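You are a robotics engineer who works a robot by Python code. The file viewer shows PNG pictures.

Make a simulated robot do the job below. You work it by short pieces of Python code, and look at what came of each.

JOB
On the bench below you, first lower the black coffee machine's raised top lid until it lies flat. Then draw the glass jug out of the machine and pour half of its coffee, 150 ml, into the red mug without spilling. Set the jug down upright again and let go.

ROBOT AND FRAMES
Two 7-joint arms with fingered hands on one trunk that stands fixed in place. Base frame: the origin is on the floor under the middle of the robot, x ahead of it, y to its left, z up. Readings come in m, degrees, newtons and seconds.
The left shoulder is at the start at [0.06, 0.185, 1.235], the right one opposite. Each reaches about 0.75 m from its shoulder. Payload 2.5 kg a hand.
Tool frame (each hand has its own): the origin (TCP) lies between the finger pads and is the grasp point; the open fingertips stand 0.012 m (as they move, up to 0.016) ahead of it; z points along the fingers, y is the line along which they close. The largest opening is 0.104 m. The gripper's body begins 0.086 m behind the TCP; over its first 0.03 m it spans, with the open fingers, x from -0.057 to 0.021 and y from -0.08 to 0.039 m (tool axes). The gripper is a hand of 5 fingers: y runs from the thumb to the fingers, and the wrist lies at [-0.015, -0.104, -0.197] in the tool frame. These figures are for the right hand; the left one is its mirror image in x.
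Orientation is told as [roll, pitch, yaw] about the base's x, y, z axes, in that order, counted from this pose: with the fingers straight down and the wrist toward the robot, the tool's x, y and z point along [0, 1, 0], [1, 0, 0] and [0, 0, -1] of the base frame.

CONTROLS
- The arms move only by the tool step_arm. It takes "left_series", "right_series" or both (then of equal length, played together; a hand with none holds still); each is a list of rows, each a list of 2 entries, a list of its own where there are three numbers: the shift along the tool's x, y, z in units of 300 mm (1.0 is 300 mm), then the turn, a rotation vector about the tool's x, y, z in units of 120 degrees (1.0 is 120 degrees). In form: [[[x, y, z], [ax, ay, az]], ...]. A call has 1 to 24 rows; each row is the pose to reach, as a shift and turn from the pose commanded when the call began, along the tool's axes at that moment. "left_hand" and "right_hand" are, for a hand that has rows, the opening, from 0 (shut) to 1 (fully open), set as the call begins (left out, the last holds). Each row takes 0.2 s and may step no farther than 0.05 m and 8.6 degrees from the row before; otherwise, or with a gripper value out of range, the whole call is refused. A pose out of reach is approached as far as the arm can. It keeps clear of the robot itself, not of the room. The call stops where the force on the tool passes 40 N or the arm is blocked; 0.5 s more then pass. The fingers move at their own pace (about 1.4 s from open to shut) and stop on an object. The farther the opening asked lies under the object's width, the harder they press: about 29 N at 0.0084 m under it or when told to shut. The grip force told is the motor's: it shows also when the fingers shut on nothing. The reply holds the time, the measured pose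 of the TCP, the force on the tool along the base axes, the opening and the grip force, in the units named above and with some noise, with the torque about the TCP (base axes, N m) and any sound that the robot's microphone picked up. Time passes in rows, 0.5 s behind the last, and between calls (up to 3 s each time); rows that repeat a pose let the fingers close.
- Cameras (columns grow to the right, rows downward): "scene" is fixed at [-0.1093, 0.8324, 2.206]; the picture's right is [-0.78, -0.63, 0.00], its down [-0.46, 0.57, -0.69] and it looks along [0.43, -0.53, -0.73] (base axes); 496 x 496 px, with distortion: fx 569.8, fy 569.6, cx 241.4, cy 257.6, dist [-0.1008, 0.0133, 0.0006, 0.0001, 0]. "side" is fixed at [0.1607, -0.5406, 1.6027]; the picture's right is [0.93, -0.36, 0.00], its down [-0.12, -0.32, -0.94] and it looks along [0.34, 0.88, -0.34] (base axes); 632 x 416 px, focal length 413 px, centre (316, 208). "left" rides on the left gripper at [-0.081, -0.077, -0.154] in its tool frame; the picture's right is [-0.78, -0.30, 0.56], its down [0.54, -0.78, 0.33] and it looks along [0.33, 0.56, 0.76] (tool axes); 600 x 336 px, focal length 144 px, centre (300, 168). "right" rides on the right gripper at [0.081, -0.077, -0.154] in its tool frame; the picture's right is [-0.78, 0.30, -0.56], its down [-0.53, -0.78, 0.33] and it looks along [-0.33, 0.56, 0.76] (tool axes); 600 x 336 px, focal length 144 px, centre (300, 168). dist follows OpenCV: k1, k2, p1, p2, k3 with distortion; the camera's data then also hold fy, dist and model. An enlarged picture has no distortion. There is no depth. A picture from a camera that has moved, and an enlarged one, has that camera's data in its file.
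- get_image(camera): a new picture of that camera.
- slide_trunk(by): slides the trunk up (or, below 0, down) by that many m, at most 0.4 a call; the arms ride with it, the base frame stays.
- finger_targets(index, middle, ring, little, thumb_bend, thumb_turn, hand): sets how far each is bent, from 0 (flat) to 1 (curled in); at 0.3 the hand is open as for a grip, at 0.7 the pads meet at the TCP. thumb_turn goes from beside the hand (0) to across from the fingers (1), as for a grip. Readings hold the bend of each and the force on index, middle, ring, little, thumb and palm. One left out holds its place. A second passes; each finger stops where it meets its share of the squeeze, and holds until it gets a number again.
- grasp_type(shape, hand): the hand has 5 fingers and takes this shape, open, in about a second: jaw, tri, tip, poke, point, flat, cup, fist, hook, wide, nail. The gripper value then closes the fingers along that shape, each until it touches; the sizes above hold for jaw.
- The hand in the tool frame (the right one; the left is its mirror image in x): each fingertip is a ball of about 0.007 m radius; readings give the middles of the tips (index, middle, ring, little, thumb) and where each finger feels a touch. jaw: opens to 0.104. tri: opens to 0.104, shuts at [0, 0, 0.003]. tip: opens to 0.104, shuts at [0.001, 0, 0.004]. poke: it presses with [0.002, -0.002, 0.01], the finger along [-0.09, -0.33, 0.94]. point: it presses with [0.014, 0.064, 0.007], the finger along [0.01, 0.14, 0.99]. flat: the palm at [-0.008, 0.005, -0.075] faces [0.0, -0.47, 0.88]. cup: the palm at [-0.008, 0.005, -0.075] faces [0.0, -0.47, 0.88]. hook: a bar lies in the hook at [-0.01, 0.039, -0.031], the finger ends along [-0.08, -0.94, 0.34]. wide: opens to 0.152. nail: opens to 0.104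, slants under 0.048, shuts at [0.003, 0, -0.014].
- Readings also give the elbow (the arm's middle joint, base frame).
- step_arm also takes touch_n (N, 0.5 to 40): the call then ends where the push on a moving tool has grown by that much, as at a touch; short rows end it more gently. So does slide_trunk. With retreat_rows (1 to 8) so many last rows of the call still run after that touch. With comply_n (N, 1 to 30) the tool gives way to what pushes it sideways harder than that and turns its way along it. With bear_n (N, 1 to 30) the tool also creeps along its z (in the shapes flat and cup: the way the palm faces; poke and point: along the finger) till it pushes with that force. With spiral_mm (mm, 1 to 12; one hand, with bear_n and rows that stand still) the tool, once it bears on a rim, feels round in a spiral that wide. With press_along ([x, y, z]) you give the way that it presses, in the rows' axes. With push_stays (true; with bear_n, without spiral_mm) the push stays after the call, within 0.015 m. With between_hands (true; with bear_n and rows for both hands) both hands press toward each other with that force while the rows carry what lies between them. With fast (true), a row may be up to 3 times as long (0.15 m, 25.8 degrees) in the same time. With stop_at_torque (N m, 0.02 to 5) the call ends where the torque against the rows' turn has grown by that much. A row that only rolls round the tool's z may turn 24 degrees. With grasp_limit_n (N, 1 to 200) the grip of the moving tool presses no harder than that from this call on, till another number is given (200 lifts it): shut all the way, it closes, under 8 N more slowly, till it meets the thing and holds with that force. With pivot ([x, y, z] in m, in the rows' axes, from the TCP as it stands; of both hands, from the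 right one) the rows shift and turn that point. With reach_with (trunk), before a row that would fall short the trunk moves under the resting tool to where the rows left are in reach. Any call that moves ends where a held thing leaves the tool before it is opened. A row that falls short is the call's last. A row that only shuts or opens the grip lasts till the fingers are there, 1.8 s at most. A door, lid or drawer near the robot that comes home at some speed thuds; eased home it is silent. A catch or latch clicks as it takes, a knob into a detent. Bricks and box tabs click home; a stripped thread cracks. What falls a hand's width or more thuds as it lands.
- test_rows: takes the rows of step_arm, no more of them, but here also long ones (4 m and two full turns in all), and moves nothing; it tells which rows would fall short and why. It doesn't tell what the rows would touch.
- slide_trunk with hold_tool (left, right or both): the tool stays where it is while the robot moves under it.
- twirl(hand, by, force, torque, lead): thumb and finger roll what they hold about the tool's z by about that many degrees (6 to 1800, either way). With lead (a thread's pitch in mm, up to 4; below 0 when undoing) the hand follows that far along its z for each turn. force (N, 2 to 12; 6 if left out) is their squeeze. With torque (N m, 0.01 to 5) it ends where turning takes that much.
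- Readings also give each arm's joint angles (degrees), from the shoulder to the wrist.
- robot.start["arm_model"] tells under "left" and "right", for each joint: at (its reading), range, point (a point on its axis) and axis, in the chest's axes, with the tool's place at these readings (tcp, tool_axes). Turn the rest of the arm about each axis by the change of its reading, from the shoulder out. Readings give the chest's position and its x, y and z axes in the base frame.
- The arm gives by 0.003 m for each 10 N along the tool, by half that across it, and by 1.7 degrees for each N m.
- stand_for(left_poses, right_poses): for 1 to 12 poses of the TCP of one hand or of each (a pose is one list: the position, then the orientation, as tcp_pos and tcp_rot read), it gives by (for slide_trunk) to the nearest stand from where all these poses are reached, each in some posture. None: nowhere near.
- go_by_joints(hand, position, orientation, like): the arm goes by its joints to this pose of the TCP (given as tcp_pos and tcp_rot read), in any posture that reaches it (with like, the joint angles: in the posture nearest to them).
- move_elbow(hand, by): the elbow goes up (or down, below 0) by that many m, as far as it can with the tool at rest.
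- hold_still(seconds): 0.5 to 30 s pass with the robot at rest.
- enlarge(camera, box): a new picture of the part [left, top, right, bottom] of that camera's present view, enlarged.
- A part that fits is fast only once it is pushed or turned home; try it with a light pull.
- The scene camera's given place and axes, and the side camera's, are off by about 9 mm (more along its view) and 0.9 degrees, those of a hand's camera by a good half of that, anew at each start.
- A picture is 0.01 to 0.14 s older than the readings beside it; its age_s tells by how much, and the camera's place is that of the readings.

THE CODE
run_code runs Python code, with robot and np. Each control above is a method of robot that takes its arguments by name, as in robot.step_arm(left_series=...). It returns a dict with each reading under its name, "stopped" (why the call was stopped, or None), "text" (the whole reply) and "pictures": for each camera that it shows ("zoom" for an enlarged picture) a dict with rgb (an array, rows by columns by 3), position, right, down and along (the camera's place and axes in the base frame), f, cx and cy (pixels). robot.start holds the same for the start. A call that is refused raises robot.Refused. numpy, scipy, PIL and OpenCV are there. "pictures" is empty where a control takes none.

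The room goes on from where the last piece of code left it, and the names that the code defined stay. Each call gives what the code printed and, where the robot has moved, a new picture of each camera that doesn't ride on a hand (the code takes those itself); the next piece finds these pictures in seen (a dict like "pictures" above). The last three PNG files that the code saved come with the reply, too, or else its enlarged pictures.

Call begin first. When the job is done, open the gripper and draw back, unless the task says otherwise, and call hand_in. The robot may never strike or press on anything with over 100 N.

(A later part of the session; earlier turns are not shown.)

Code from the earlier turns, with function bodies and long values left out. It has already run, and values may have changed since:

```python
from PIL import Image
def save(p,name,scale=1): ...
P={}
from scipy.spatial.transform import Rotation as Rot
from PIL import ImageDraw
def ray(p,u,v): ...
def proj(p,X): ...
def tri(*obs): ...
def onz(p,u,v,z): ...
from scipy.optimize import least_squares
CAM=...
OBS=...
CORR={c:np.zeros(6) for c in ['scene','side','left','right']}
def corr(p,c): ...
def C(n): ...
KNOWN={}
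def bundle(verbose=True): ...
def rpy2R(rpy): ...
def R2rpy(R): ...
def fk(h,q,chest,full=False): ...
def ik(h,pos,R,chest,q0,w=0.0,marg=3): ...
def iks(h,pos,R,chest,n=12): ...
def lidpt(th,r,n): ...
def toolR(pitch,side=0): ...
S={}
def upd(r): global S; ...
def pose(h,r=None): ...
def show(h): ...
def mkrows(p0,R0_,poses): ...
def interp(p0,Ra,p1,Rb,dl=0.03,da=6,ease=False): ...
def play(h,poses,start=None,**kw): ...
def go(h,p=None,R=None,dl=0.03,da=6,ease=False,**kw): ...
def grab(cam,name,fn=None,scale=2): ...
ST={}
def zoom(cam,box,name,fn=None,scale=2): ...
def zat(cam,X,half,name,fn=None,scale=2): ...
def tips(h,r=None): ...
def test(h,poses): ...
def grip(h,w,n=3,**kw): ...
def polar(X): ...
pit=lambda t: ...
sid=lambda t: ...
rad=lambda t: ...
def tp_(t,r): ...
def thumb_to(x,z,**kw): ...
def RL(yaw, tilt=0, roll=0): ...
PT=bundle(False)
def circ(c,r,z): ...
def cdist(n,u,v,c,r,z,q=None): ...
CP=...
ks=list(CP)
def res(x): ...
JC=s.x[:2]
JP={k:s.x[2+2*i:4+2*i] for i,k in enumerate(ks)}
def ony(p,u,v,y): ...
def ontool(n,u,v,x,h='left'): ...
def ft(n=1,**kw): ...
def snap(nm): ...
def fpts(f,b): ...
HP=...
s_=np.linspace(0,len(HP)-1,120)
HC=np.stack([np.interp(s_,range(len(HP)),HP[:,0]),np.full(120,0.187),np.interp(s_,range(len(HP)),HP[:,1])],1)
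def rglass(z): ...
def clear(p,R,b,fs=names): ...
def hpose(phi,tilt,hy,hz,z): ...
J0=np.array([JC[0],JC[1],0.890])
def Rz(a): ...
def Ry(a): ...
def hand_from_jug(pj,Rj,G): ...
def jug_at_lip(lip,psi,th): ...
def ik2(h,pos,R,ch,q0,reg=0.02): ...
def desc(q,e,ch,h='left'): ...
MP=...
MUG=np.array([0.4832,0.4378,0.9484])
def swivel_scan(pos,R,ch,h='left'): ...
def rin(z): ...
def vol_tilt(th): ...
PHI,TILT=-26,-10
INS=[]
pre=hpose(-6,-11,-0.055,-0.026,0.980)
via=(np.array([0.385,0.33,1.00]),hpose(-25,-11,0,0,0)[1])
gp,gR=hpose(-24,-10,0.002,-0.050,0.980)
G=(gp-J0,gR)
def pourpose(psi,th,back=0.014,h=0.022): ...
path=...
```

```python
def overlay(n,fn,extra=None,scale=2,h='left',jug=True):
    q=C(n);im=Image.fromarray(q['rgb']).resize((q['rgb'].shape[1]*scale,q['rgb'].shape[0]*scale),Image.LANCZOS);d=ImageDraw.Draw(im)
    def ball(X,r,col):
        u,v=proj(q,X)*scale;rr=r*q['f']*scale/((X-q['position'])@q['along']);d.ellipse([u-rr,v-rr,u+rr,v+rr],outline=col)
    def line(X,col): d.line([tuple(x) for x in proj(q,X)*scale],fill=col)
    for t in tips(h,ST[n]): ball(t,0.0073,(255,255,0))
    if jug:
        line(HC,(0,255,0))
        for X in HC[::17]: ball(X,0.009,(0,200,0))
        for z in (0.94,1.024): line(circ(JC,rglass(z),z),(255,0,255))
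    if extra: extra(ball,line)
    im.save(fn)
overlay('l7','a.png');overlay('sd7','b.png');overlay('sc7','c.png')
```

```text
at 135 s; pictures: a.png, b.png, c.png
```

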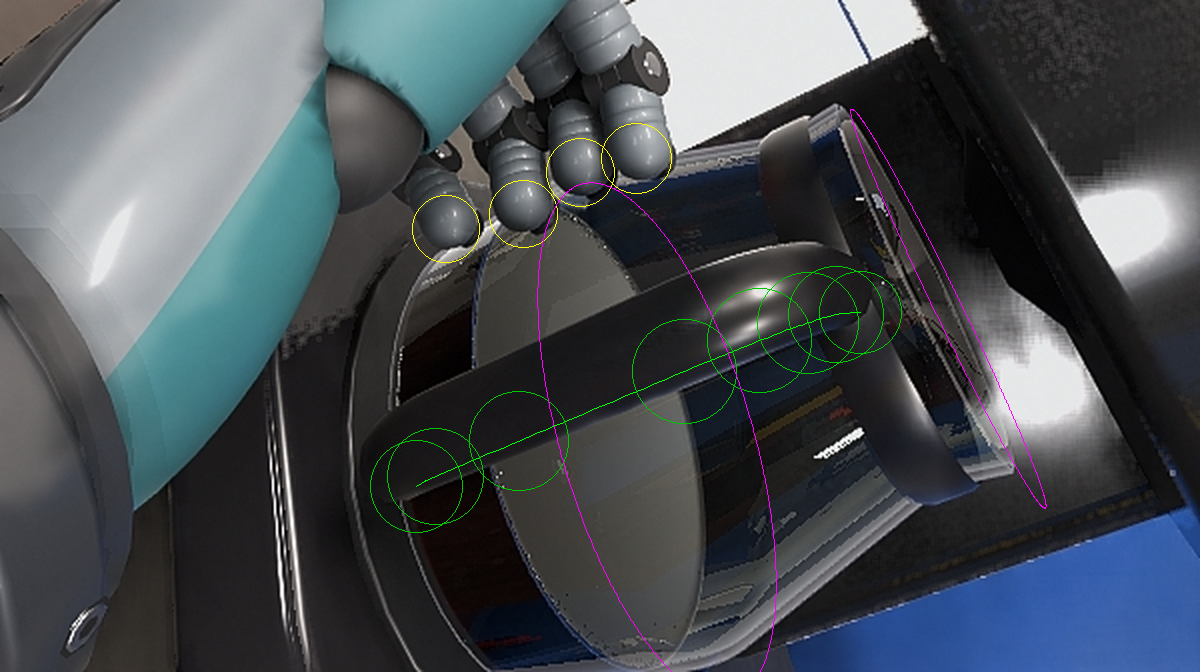

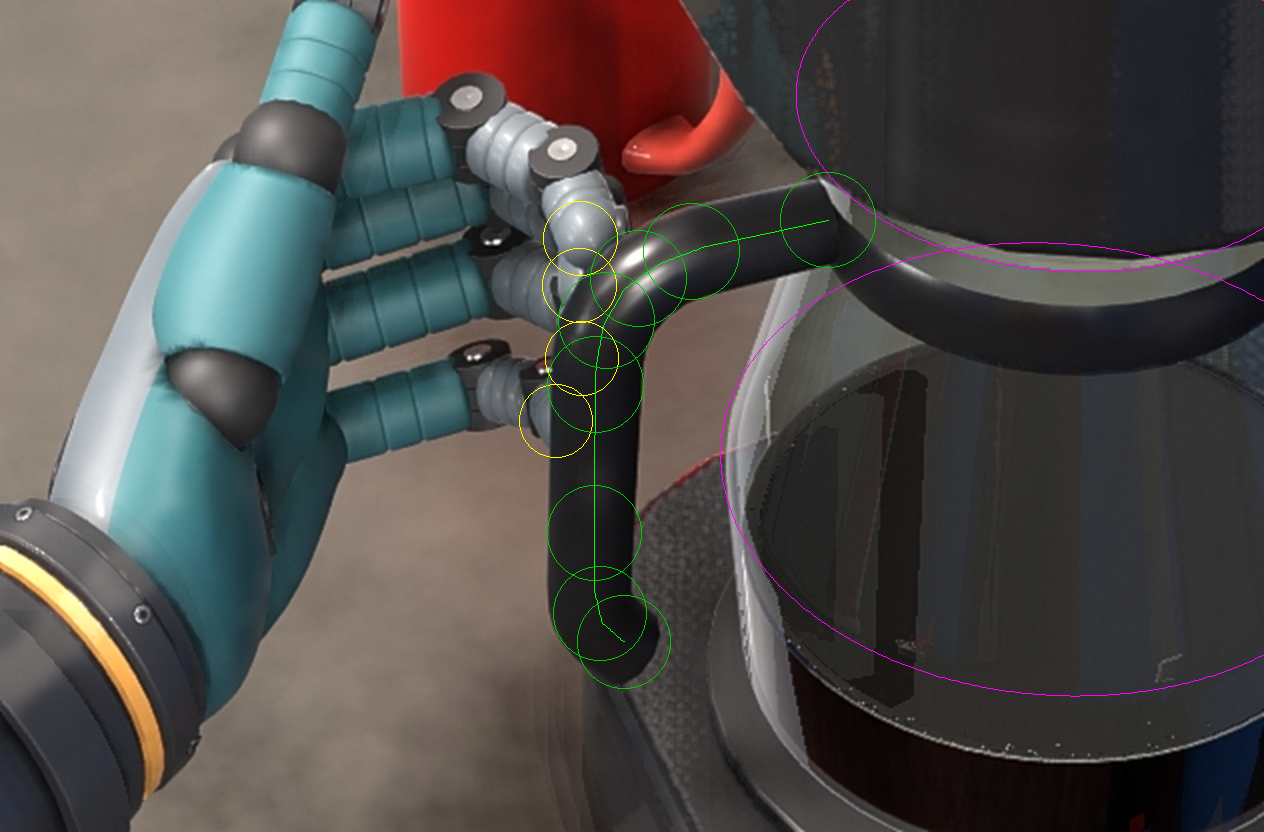

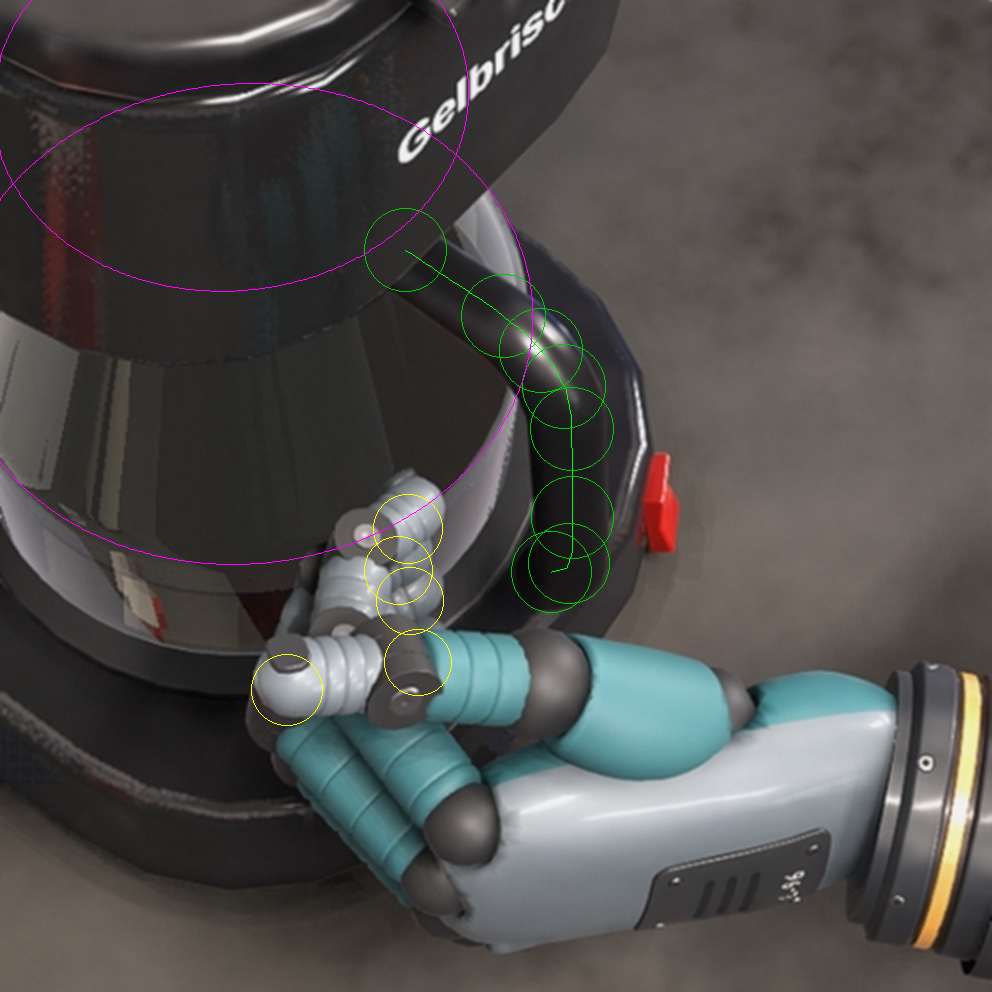

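```python
T=tips('left',ST['l7'])
for k,i in (('i2',0),('m2',1),('r2_',2),('li2',3),('t2',4)): KNOWN[k]=T[i]
OBS['i2']=[('l7',638/2,148/2),('sd7',583/2,232/2),('sc7',411/2,510/2)];OBS['m2']=[('l7',580/2,162/2)];OBS['r2_']=[('l7',522/2,200/2)];OBS['li2']=[('l7',448/2,217/2)];OBS['t2']=[('sc7',289/2,684/2)]
for k in ('hlow','hcorner','mugR','mugW','hingeL','hingeR'): OBS.pop(k,None)
CP['rim']+=[('l7',836,104),('l7',1013,468)]
CP['liq']+=[('l7',474,350),('l7',500,490),('l7',560,620),('l7',703,560),('l7',610,255)]
CP['plate']+=[('l7',346,420),('l7',375,580),('l7',385,275)]
CP['bot']+=[('l7',392,400),('l7',425,590),('l7',410,290)]
CP['kink']+=[('sd7',728,430),('sc7',523,280)]
HV=[('l7',420,449),('l7',550,392),('l7',680,335),('sd7',598,370),('sd7',592,590),('sc7',568,430),('sc7',572,560),('l5',722,265),('l5',783,440)]
HT=[('l7',850,285),('sd7',760,237),('sd7',820,223),('sc7',440,280),('sc7',490,312),('l5',600,189),('l5',640,185)]
def ldist(q,u,v,X,dv):
    o,d=ray(q,u,v);n=np.cross(d,dv);return (X-o)@n/np.linalg.norm(n)*1000
cams=['scene','side','left','right'];nm_=[k for k in OBS if k not in KNOWN]
used=set([n for k in OBS for n,_,_ in OBS[k]]+[n for k in CP for n,_,_ in CP[k]]+[n for n,_,_ in HV+HT+MP])
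hp=sorted(n for n in used if CAM[n]=='left')
x0=np.concatenate([np.concatenate([CORR[c] for c in cams]),JC,np.concatenate([JP[k] for k in ks]),[0.408,0.19,1.009],[.4832,.4378,.0381,.9484],np.zeros(6*len(hp)),np.ravel([PT[k] for k in nm_])])
def res(x,det=False):
    cs={c:x[6*i:6*i+6] for i,c in enumerate(cams)};jc=x[24:26];jp=x[26:38].reshape(-1,2);hx=x[38:41];mg=x[41:45];pn=x[45:45+6*len(hp)].reshape(-1,6)
    pts=dict(zip(nm_,x[45+6*len(hp):].reshape(-1,3)));pts.update(KNOWN)
    Q={n:corr(P[n],cs[CAM[n]]+(pn[hp.index(n)] if n in hp else 0)) for n in used};D={}
    for k in OBS:
        D[k]=[]
        for n,u,v in OBS[k]:
            q=Q[n];e=proj(q,pts[k])-[u,v];dist=np.linalg.norm(pts[k]-q['position']);D[k]+=list(e/np.hypot(0.8,0.0009*q['f']/dist))
    for i,k in enumerate(ks): D['c'+k]=[cdist(n,u/2,v/2,jc,*jp[i],q=Q[n])/1.0 for n,u,v in CP[k]]
    D['mug']=[cdist(n,u/2,v/2,mg[:2],mg[2],mg[3],q=Q[n])/0.8 for n,u,v in MP]
    D['hv']=[ldist(Q[n],u/2,v/2,hx,np.array([0,0,1.]))/0.5 for n,u,v in HV]
    dv=np.array([*(jc-hx[:2]),0]);D['ht']=[ldist(Q[n],u/2,v/2,hx,dv)/0.8 for n,u,v in HT]
    D['prior']=[]
    for c in cams:
        s=1 if c in('scene','side') else .55
        D['prior']+=list(cs[c][:3]/(np.array([.005,.005,.009])*s))+list(cs[c][3:]/(np.radians(.55)*s))
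    D['pn']=list((pn/np.array([.0005]*3+[np.radians(.12)]*3)).ravel())
    return (D,pts) if det else np.concatenate([D[k] for k in D])
s=least_squares(res,x0,loss='soft_l1',f_scale=2,x_scale=0.001,max_nfev=30);x=s.x
D,pts=res(x,True)
for k in D: print(k,np.round(D[k],1))
for i,c in enumerate(cams): CORR[c]=x[6*i:6*i+6];print(c,CORR[c][:3]*1000,np.degrees(CORR[c][3:]))
print('jug',x[24:26],dict(zip(ks,x[26:38].reshape(-1,2).round(4).tolist())),'handle',x[38:41],'mug',x[41:45]);XFIT=x
```

```text
tabL [ 0.4  0.9  0.3  0.  -1.3  0.5  0.1  0.   0.1 -0.4  0.6 -1.2]
tabR [-0.3  0.4 -0.3  0.4 -0.3 -0.5  0.2  0.1  0.1 -0.  -0.1 -0.7]
sw [ 0.4 -0.1 -0.3  0.2 -0.1 -0.8  0.3 -0.1 -0.3  0.1]
h [ 0.1 -1.2  0.2  0.6 -0.8  0.1 -0.7  0.9]
G [-1.1  0.4 -0.5 -0.8  1.   0.6  1.2  0.2]
benchFR [-0.1 -0.1  0.2  0.  -0.1  0.1]
benchBR [ 0.1  0.1  0.1 -0.1]
cab [-0.  -0.2  0.1  0.3]
i1 [-0.9 -0.2 -0.3  0.5]
m1 [ 0.9 -1.4]
r1_ [ 0.1 -0.9]
li1 [0.2 0.4]
t1 [ 0.9 -0.1 -0.2 -2.1]
i2 [-0.7 -0.4  0.8  1.2  0.1  1.2]
m2 [-0.1 -0.3]
r2_ [0.3 0.4]
li2 [-0.2 -0.1]
t2 [ 0.4 -1.5]
cliq [0.2 1.1 0.6 0.5 2.9 0.4 0.7 0.5 0.3 0.  0.1 0.4 0.3 0.7 0.3 0.7]
cplate [1.  2.5 0.3 0.1 0.6 0.7 1.1 1.8 0.2 2.8 0.3 1.2 0.5 0. ]
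cbot [2.2 0.6 0.6 0.5 1.3 0.2 0.3 1.6 0.1 1.4 0.3 0.5]
crim [0.  0.6 1.8 1.2 0.4 0.5]
ckink [0.1 0.1 0.1 1.  0.6 0.5 0.7]
cbandb [0.7 0.4 0.5 0.  0.6]
mug [0.1 0.9 0.4 0.1 0.5 0.2 0.3 0.4 0.  0.1 0.1 0.  0.2 0.5 0.2 0.1 0.1 1.3 0.8]
hv [-0.1  0.   0.2 -1.8  1.   0.8 -1.   1.1 -1.9]
ht [ 1.5 -0.3 -0.4  0.5  0.1 -0.7  0.3]
prior [ 0.2 -1.6  1.  -0.2  1.1  0.  -0.   1.   1.2 -0.5  0.1 -0.9  2.   0.6 -1.4 -1.3  0.5 -0.5  0.8  0.5  2.1 -0.4  1.1  0.4]
pn [-0.3  0.4 -0.  -1.  -0.5 -0.2  0.1 -0.4  0.   0.6  0.1 -0.4  0.5 -1.1  0.1  1.2  0.5  0.1  0.   0.3  0.1 -0.2  0.   0.1 -0.5  0.4 -0.3 -0.8 -0.7
  0.3  0.5  0.5 -0.  -0.2  0.8 -0.1]
scene [ 1.1747 -8.1427  8.9535] [-0.0882  0.6188  0.0244]
side [-0.1437  5.0908 10.3699] [-0.3014  0.0744 -0.5078]
left [ 5.416   1.7624 -7.0811] [-0.3829  0.1512 -0.1611]
right [ 2.1704  1.4792 10.2127] [-0.1231  0.3314  0.127 ]
jug [0.5036 0.1897] {'liq': [0.0614, 0.9191], 'plate': [0.0679, 0.8869], 'bot': [0.0616, 0.893], 'rim': [0.0513, 1.0217], 'kink': [0.0656, 0.9368], 'bandb': [0.0503, 0.9992]} handle [0.4075 0.1897 1.0068] mug [0.4833 0.4401 0.0386 0.9449]
at 135 s; pictures: none, as the robot has not moved
```

```python
JC=XFIT[24:26].copy();MUG=np.array([0.4833,0.4401,0.9449]);J0=np.array([JC[0],JC[1],0.8877])
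HC=np.stack([np.interp(s_,range(len(HP)),HP[:,0])-0.0005,np.full(120,0.1897),np.interp(s_,range(len(HP)),HP[:,1])-0.0023],1)
def rglass(z): return np.interp(z,[0.8877,0.937,0.998,1.0217],[0.062,0.0656,0.050,0.0513])
def hpose(phi,tilt,hy,hz,z):
    R=RL(phi)@Rot.from_euler('y',tilt,degrees=True).as_matrix()
    return np.array([0.4075,0.1897,z])-R@np.array([0,hy,hz]),R
LIP=np.array([0.0513,0,0.134])
gp,gR=hpose(-24,-10,0.002,-0.050,0.978);G=(gp-J0,gR)
for psi in (0,10,20,30,40):
    path=[hpose(-6,-11,-0.005,-0.04,0.978),(gp,gR)]
    path+=[hand_from_jug(J0+[-0.05,0.06,0.006],Rz(-5),G),hand_from_jug(np.array([0.40,0.32,0.90]),Rz(0),G),hand_from_jug(np.array([0.41,0.37,0.98]),Rz(psi/2),G)]
    path+=[hand_from_jug(*pourpose(psi,th,b,h),G) for th,b,h in ((15,0.014,0.16),(30,0.014,0.12),(45,0.014,0.08),(60,0.014,0.04),(72,0.014,0.025),(79,0.014,0.02),(86,0.014,0.02))]
    p0,Ra=pose('left');r=robot.test_rows(left_series=mkrows(p0,Ra,path));print(psi,r['text'].split('\n')[0])
print(r.keys())
```

```text
0 left hand would fall short: row 11, 12 (row 11: joint 2, 5 at its end (1 is at the shoulder); short by 0.012 m and 7.0 degrees; another posture of the arm reaches the last pose; with reach_with the robot looks for a place from which the rows are in reach)
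10 left hand would fall short: row 9, 10, 11, 12 (row 9: joint 2, 5 at its end (1 is at the shoulder); short by 0.006 m and 4.0 degrees; another posture of the arm reaches the last pose; with reach_with the robot looks for a place from which the rows are in reach)
20 left hand would fall short: row 8, 9, 10, 11, 12 (row 8: joint 4, 5 at its end (1 is at the shoulder); short by 0.014 m and 14.0 degrees; another posture of the arm reaches the last pose; with reach_with the robot looks for a place from which the rows are in reach)
30 every row is in reach
40 every row is in reach
dict_keys(['stopped', 'text', 'every row is in reach', 'left fingertips at the last pose, as now bent (base frame)', 'pictures'])
at 135 s; pictures: scene, side
```

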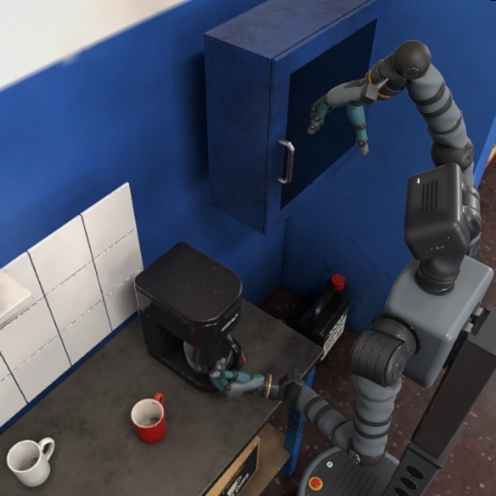

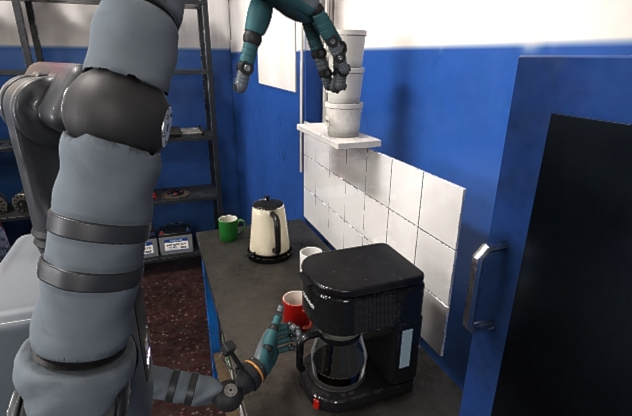

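```python
go('left',*via,dl=0.02,ease=True)
PSI=35
def poly(h,ws,dl=0.025,da=5):
    out=[];cur=pose(h)
    for w in ws: out+=interp(*cur,*w,dl,da);cur=w
    return out
ws=[hand_from_jug(np.array([0.39,0.33,0.93]),Rz(0),G),hand_from_jug(np.array([0.41,0.37,0.98]),Rz(PSI/2),G)]
play('left',poly('left',ws));show('left')
for th,b,h in ((15,0.014,0.16),(30,0.014,0.12),(45,0.014,0.08),(60,0.014,0.04),(72,0.014,0.025),(83,0.014,0.02)):
    go('left',*hand_from_jug(*pourpose(PSI,th,b,h),G),da=5);print(th);show('left')
upd(robot.hold_still(seconds=20));print(S['left_mean force'],S['right_mean force'])
upd(robot.hold_still(seconds=20));print(S['left_mean force'],S['right_mean force'])
zat('left',MUG,36,'l8','a.png');grab('left','l8f','b.png')
```

```text
left pos [0.3684, 0.335, 1.078] rot [-100.1, 0.5, 83.7] F [-0.9, 0.7, 0.5] T [-0.03, 0.03, 0.04] w 0.065 ff [0.1, 0.0, 0.0, 0.0, 0.1, 0.0] q [-39.4, 28.8, -1.7, 122.8, 92.2, 51.0, 26.4] elb [-0.0694, 0.3114, 1.0939]
15
left pos [0.3938, 0.3522, 1.0978] rot [-85.8, 5.7, 101.9] F [-0.2, 0.4, -0.6] T [0.0, 0.0, 0.0] w 0.065 ff [0.0, 0.0, 0.0, 0.0, 0.0, 0.0] q [-22.7, 19.9, -3.6, 133.9, 122.4, 69.2, -20.1] elb [-0.0178, 0.2786, 1.0477]
30
left pos [0.3959, 0.3525, 1.0865] rot [-72.8, 12.0, 103.8] F [-0.1, -0.6, -0.3] T [-0.05, 0.03, 0.0] w 0.065 ff [0.0, 0.0, 0.0, 0.0, 0.1, 0.0] q [-16.4, 20.1, -0.2, 139.3, 142.1, 81.7, -36.9] elb [0.0097, 0.2771, 1.0386]
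45
left pos [0.4059, 0.359, 1.0724] rot [-57.6, 16.5, 107.4] F [0.0, -0.2, 0.1] T [0.02, -0.02, -0.01] w 0.065 ff [0.0, 0.0, 0.0, 0.0, 0.0, 0.1] q [-4.2, 19.6, 5.2, 138.0, 158.3, 98.4, -52.3] elb [0.0599, 0.2788, 1.0345]
60
left pos [0.4173, 0.3662, 1.057] rot [-42.1, 20.7, 112.2] F [0.0, 0.5, 0.2] T [0.02, -0.04, -0.03] w 0.065 ff [0.0, 0.0, 0.0, 0.0, 0.0, 0.0] q [10.1, 13.8, 13.0, 129.6, 163.7, 111.3, -69.2] elb [0.127, 0.2565, 1.0338]
72
left pos [0.4293, 0.3781, 1.0559] rot [-29.4, 22.7, 117.4] F [-0.5, 0.2, -0.1] T [-0.01, 0.02, -0.02] w 0.065 ff [0.0, 0.1, 0.0, 0.0, 0.1, 0.0] q [28.1, 1.6, 24.8, 117.4, 149.1, 115.5, -93.0] elb [0.2033, 0.2004, 1.059]
83
left pos [0.4452, 0.3874, 1.0647] rot [-17.9, 24.1, 121.8] F [0.1, -0.2, -0.5] T [-0.01, 0.03, -0.01] w 0.065 ff [0.0, 0.1, 0.1, 0.1, 0.0, 0.0] q [45.0, -3.2, 34.8, 102.7, 133.8, 115.4, -106.7] elb [0.265, 0.181, 1.1119]
[0.01, -0.01, -0.02] [-0.01, 0.01, -0.03]
[0.0, 0.03, 0.03] [-0.01, 0.07, 0.02]
at 185 s; pictures: scene, side, a.png, b.png
```

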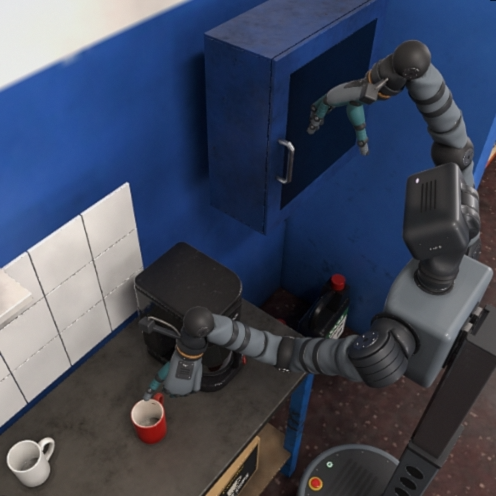

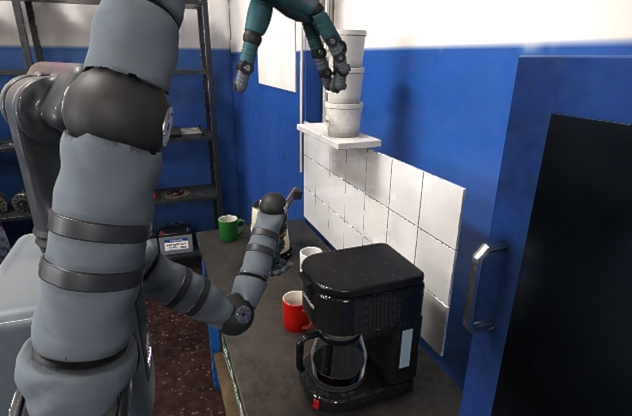

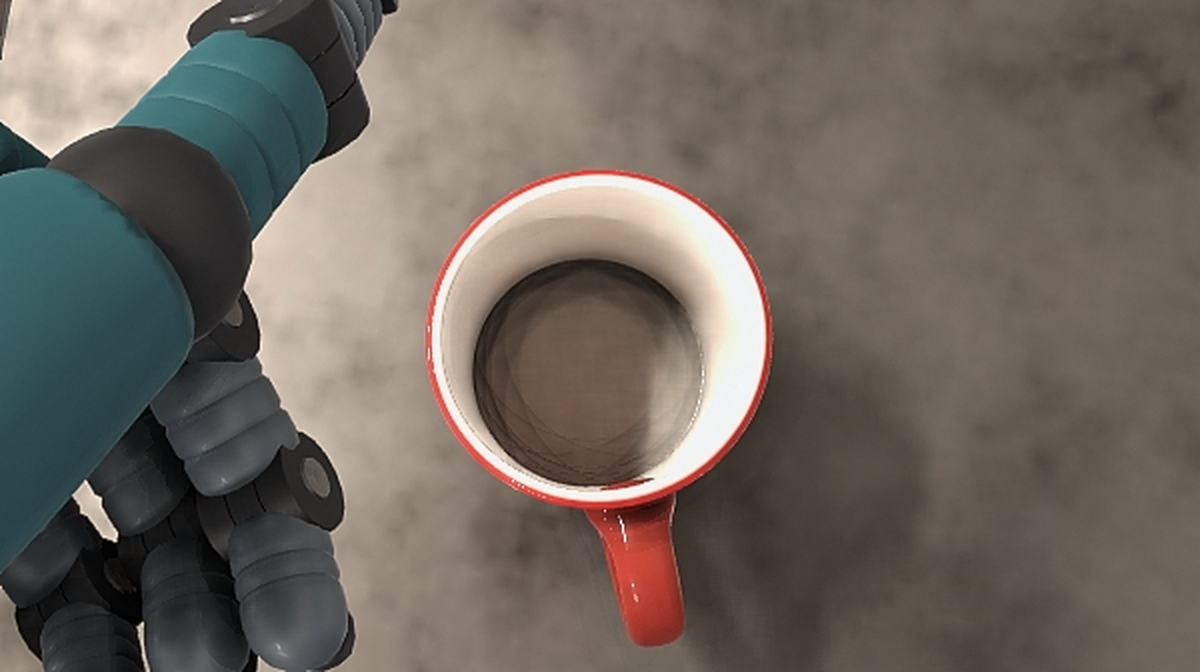

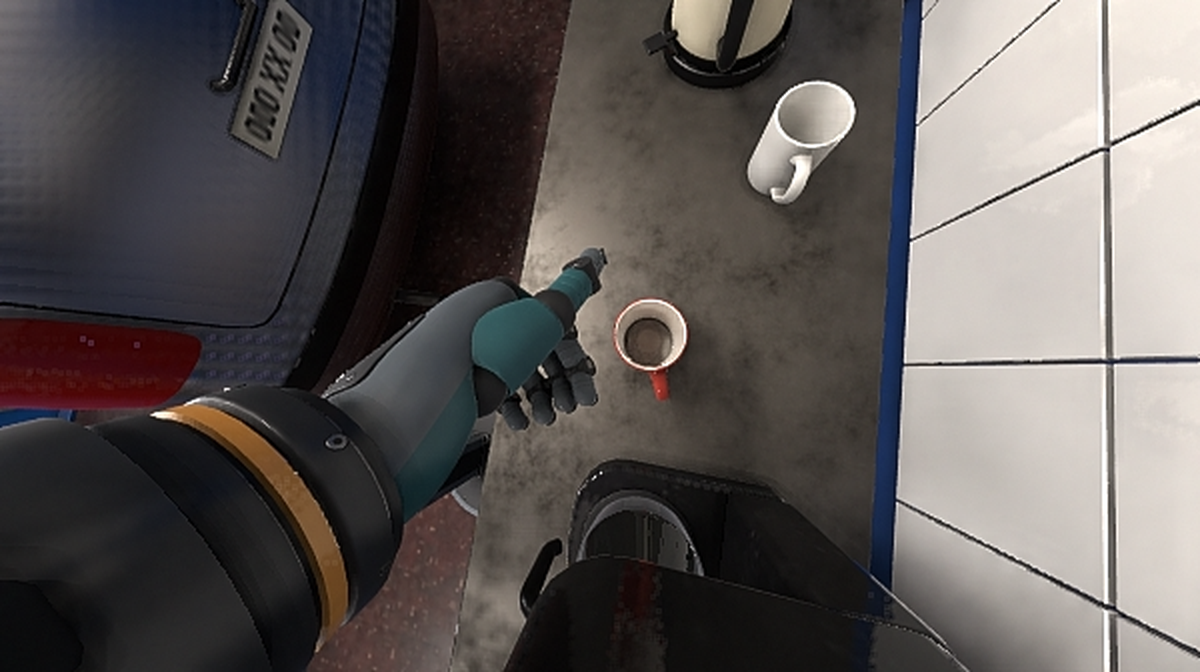

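```python
q=C('l8');print(q['position'])
for nm,pts,z in (('outer',[(427,345),(600,169),(773,335),(590,508)],0.943),('white',[(432,345),(600,174),(768,335),(580,502)],0.945),('inner',[(441,345),(600,185),(590,487)],0.942),('floor',[(474,372),(588,259),(704,375),(590,486)],0.858)):
    X=np.array([onz(q,u/2,v/2,z) for u,v in pts]);s=least_squares(lambda x:np.hypot(X[:,0]-x[0],X[:,1]-x[1])-x[2],[.48,.44,.04]);print(nm,s.x)
FL=[('sc3',305,610),('sc3',370,530),('sc3',470,491),('sc3',560,497),('sc3',605,518),('l8',474,372),('l8',588,259),('l8',704,375),('l8',590,486)]
s=least_squares(lambda x:[cdist(n,u/2,v/2,x[:2],x[2],x[3]) for n,u,v in FL],[.484,.44,.033,.858],diff_step=1e-4);print('floor',s.x,s.fun.round(1))
print('bench',[onz(C('sc3'),u/2,v/2,0.85) for u,v in [(470,892)]])
r=test('left',[hand_from_jug(*pourpose(PSI,th,0.014,0.02),G) for th in (86,89,92,95)])
for th,b,h in ((72,0.014,0.025),(60,0.014,0.04),(45,0.014,0.08),(30,0.014,0.12),(15,0.014,0.16)):
    go('left',*hand_from_jug(*pourpose(PSI,th,b,h),G),da=5)
play('left',poly('left',ws[::-1]+[via]));show('left')
pre=hpose(-6,-11,-0.050,-0.028,0.978)
go('left',*pre,dl=0.015,ease=True);show('left')
```

```text
[0.4791 0.4007 1.2577]
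outer [0.4831 0.4408 0.0398]
white [0.4831 0.4406 0.0384]
inner [0.4821 0.4413 0.0356]
floor [0.4829 0.4409 0.0336]
floor [0.4827 0.4407 0.0335 0.8584] [0.6 0.1 0.1 0.1 0.2 0.3 0.3 0.2 0.1]
bench [array([0.4592, 0.4678, 0.85  ])]
every row is in reach
left fingertips at the last pose, as now bent (base frame): [[0.469, 0.395, 1.095], [0.456, 0.389, 1.094], [0.445, 0.379, 1.098], [0.43, 0.373, 1.103], [0.463, 0.475, 1.093]]
left pos [0.3844, 0.3301, 1.0004] rot [-101.0, -0.1, 65.1] F [0.0, 0.0, -1.0] T [-0.03, 0.01, 0.03] w 0.065 ff [0.1, 0.0, 0.1, 0.0, 0.0, 0.0] q [-32.7, 37.5, -7.6, 96.5, 64.8, 46.8, 67.7] elb [-0.042, 0.3465, 1.0924]
left pos [0.4394, 0.2382, 0.9833] rot [-100.9, 0.0, 84.0] F [0.6, -0.3, 0.6] T [0.02, 0.03, -0.01] w 0.065 ff [0.0, 0.1, 0.0, 0.0, 0.1, 0.1] q [-14.5, 10.1, -18.0, 89.5, 71.2, 56.0, 34.7] elb [0.0095, 0.2249, 1.0252]
at 196 s; pictures: scene, side
```

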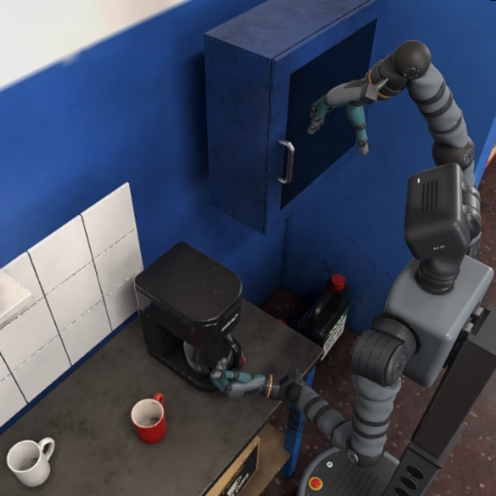

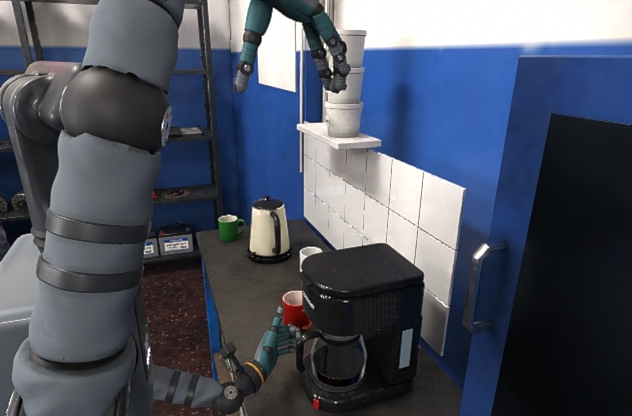

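```python
MUG=np.array([0.4830,0.4407,0.9449])
def err(h,p,R):
    p0,Ra=pose(h);return ((p-p0)*1000).round(1),np.degrees(Rot.from_matrix(R@Ra.T).as_rotvec()).round(1)
def stepto(w,dl=0.003,touch_n=2.5,fix=True):
    r=go('left',*w,dl=dl,da=2,touch_n=touch_n)
    if not r['stopped'] and fix and np.abs(err('left',*w)[0]).max()>0.9:
        r=go('left',*w,dl=0.001,da=1,touch_n=touch_n)
    print('err',*err('left',*w),'F',S['left_wrist_force'],'ff',S['left_finger forces'],S.get('left_touch'),'q',S['left_joint angles'])
    print('  clear',(clear(*pose('left'),0.82)*1000).round(1).tolist())
    return r
stepto(hpose(-3,-11.5,-0.036,-0.036,0.978))
stepto(hpose(-3,-11.5,-0.026,-0.040,0.978))
zat('left',[0.42,0.20,0.965],50,'l9');overlay('l9','a.png')
zat('side',[0.42,0.20,0.965],30,'sd9');overlay('sd9','b.png')
zat('scene',[0.42,0.20,0.965],36,'sc9');overlay('sc9','c.png')
```

```text
err [ 1.1 -0.1  1.6] [ 0. -0.  0.] F [0.4, -0.5, -0.3] ff [0.0, 0.0, 0.1, 0.1, 0.1, 0.0] None q [-9.5, 12.6, -27.1, 87.1, 78.4, 66.2, 30.5]
  clear [[11.5, 19.5], [12.8, 15.5], [12.0, 11.9], [10.8, 14.0]]
err [ 1.3 -0.8  0.5] [ 0. -0.  0.] F [-0.7, -0.1, -0.1] ff [0.0, 0.0, 0.0, 0.0, 0.0, 0.0] None q [-8.2, 12.2, -29.2, 86.6, 79.2, 67.7, 29.2]
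  clear [[6.8, 15.0], [8.9, 10.6], [8.3, 7.2], [5.6, 9.5]]
at 200 s; pictures: scene, side, a.png, b.png, c.png
```

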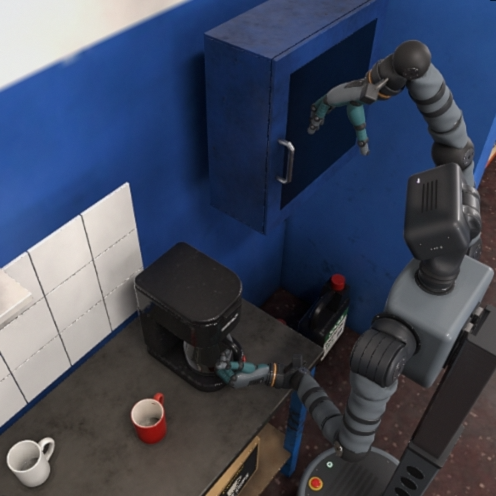

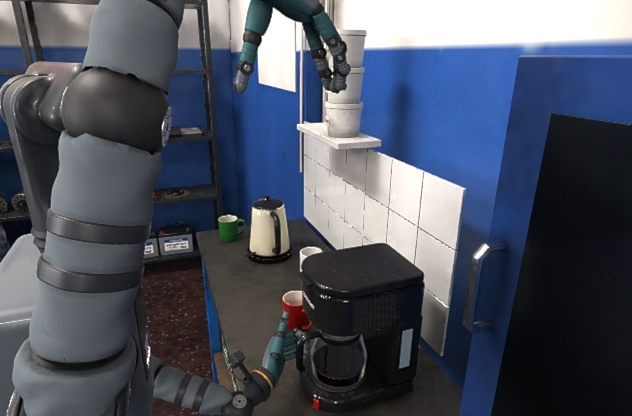

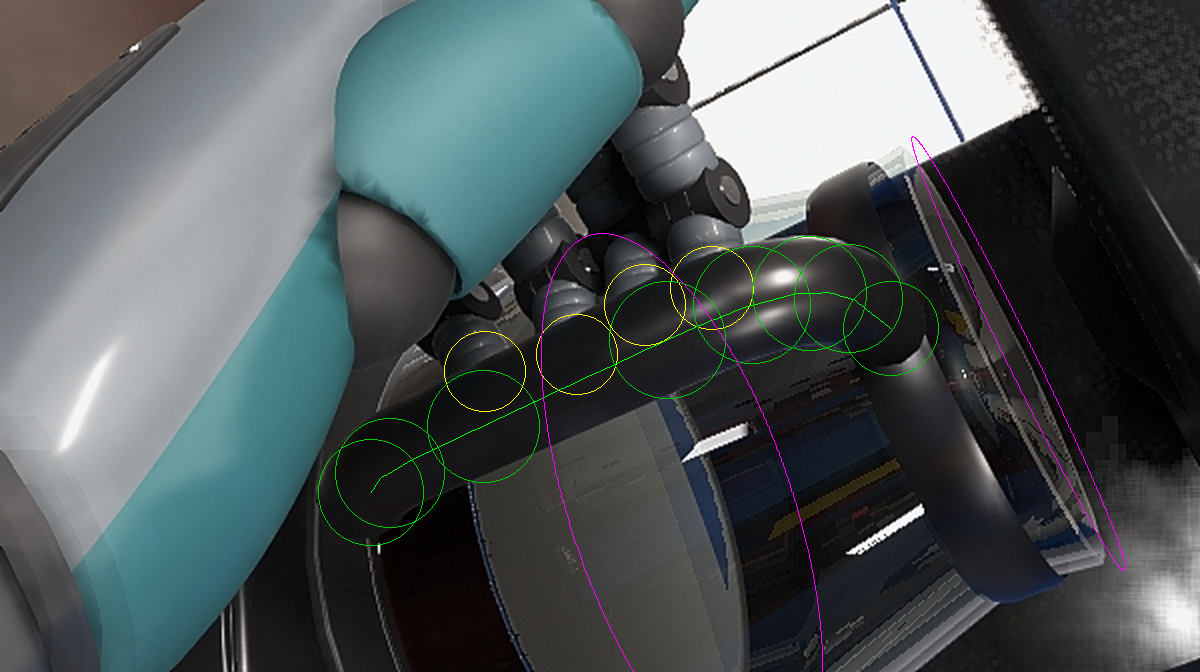

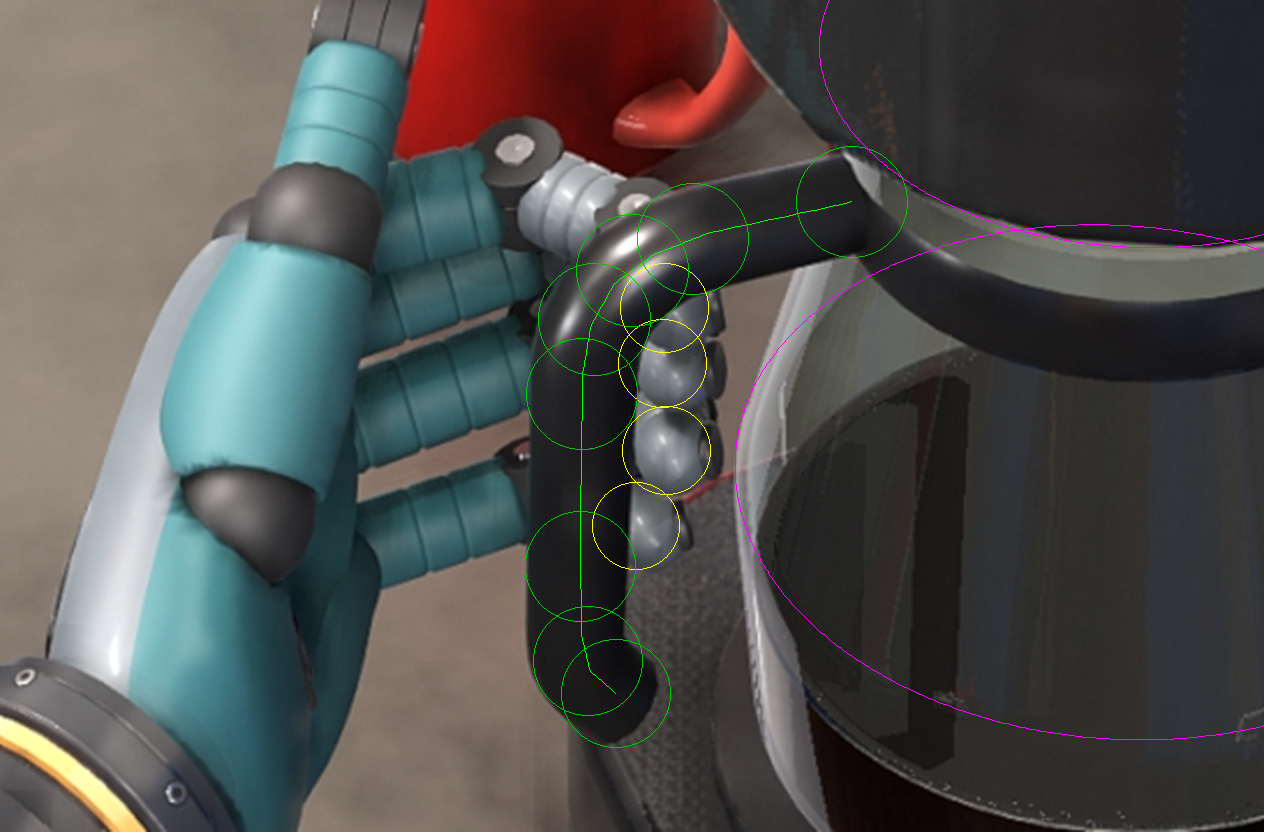

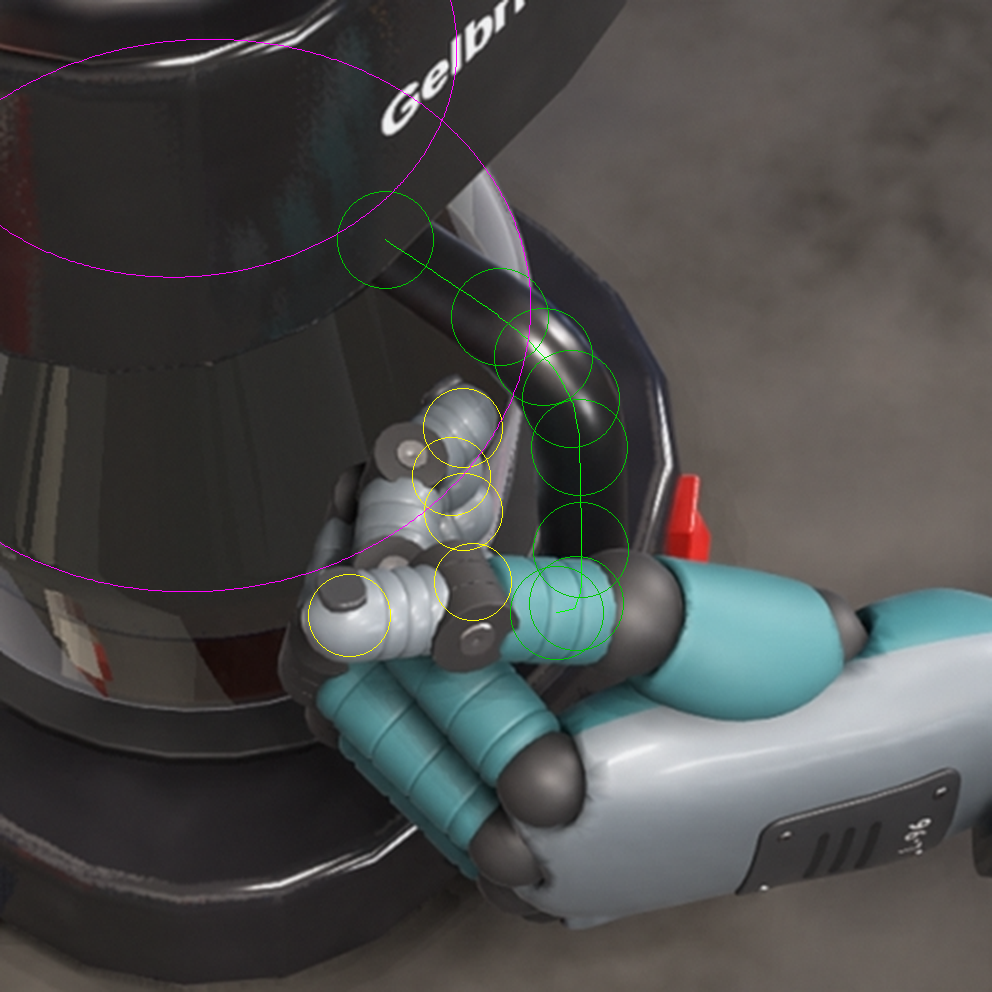

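```python
r=stepto(hpose(-3,-11.5,-0.016,-0.0405,0.978),dl=0.002)
if not r['stopped']: r=stepto(hpose(-5,-11.5,-0.006,-0.040,0.978),dl=0.002)
if not r['stopped']: r=stepto(hpose(-14,-11,-0.001,-0.0415,0.978),dl=0.002)
zat('left',[0.42,0.19,0.965],50,'l9');overlay('l9','a.png')
zat('side',[0.42,0.19,0.965],30,'sd9');overlay('sd9','b.png')
zat('scene',[0.42,0.19,0.965],36,'sc9');overlay('sc9','c.png')
```

```text
err [-0.5 -0.1 -0.2] [ 0. -0.  0.] F [0.0, -0.1, -0.2] ff [0.0, 0.0, 0.0, 0.1, 0.0, 0.0] None q [-7.6, 10.6, -29.9, 85.7, 78.4, 68.3, 28.5]
  clear [[3.0, 12.5], [7.2, 6.5], [6.9, 3.3], [3.0, 6.7]]
err [ 0.5  0.3 -0.5] [ 0.   0.3 -0. ] F [-0.3, 0.2, -0.7] ff [0.1, 0.0, 0.0, 0.0, 0.1, 0.0] None q [-8.0, 10.8, -31.0, 86.1, 77.5, 67.7, 29.1]
  clear [[1.8, 14.9], [6.3, 5.8], [6.4, 2.8], [1.7, 7.1]]
err [ 0.5 -1.2  1. ] [ 0.  0. -0.] F [0.2, -0.2, 0.2] ff [0.1, 0.0, 0.0, 0.0, 0.0, 0.0] None q [-9.6, 16.5, -32.5, 89.7, 78.0, 61.2, 32.0]
  clear [[2.5, 13.6], [8.1, 3.5], [7.7, 1.0], [2.4, 5.4]]
at 206 s; pictures: scene, side, a.png, b.png, c.png
```

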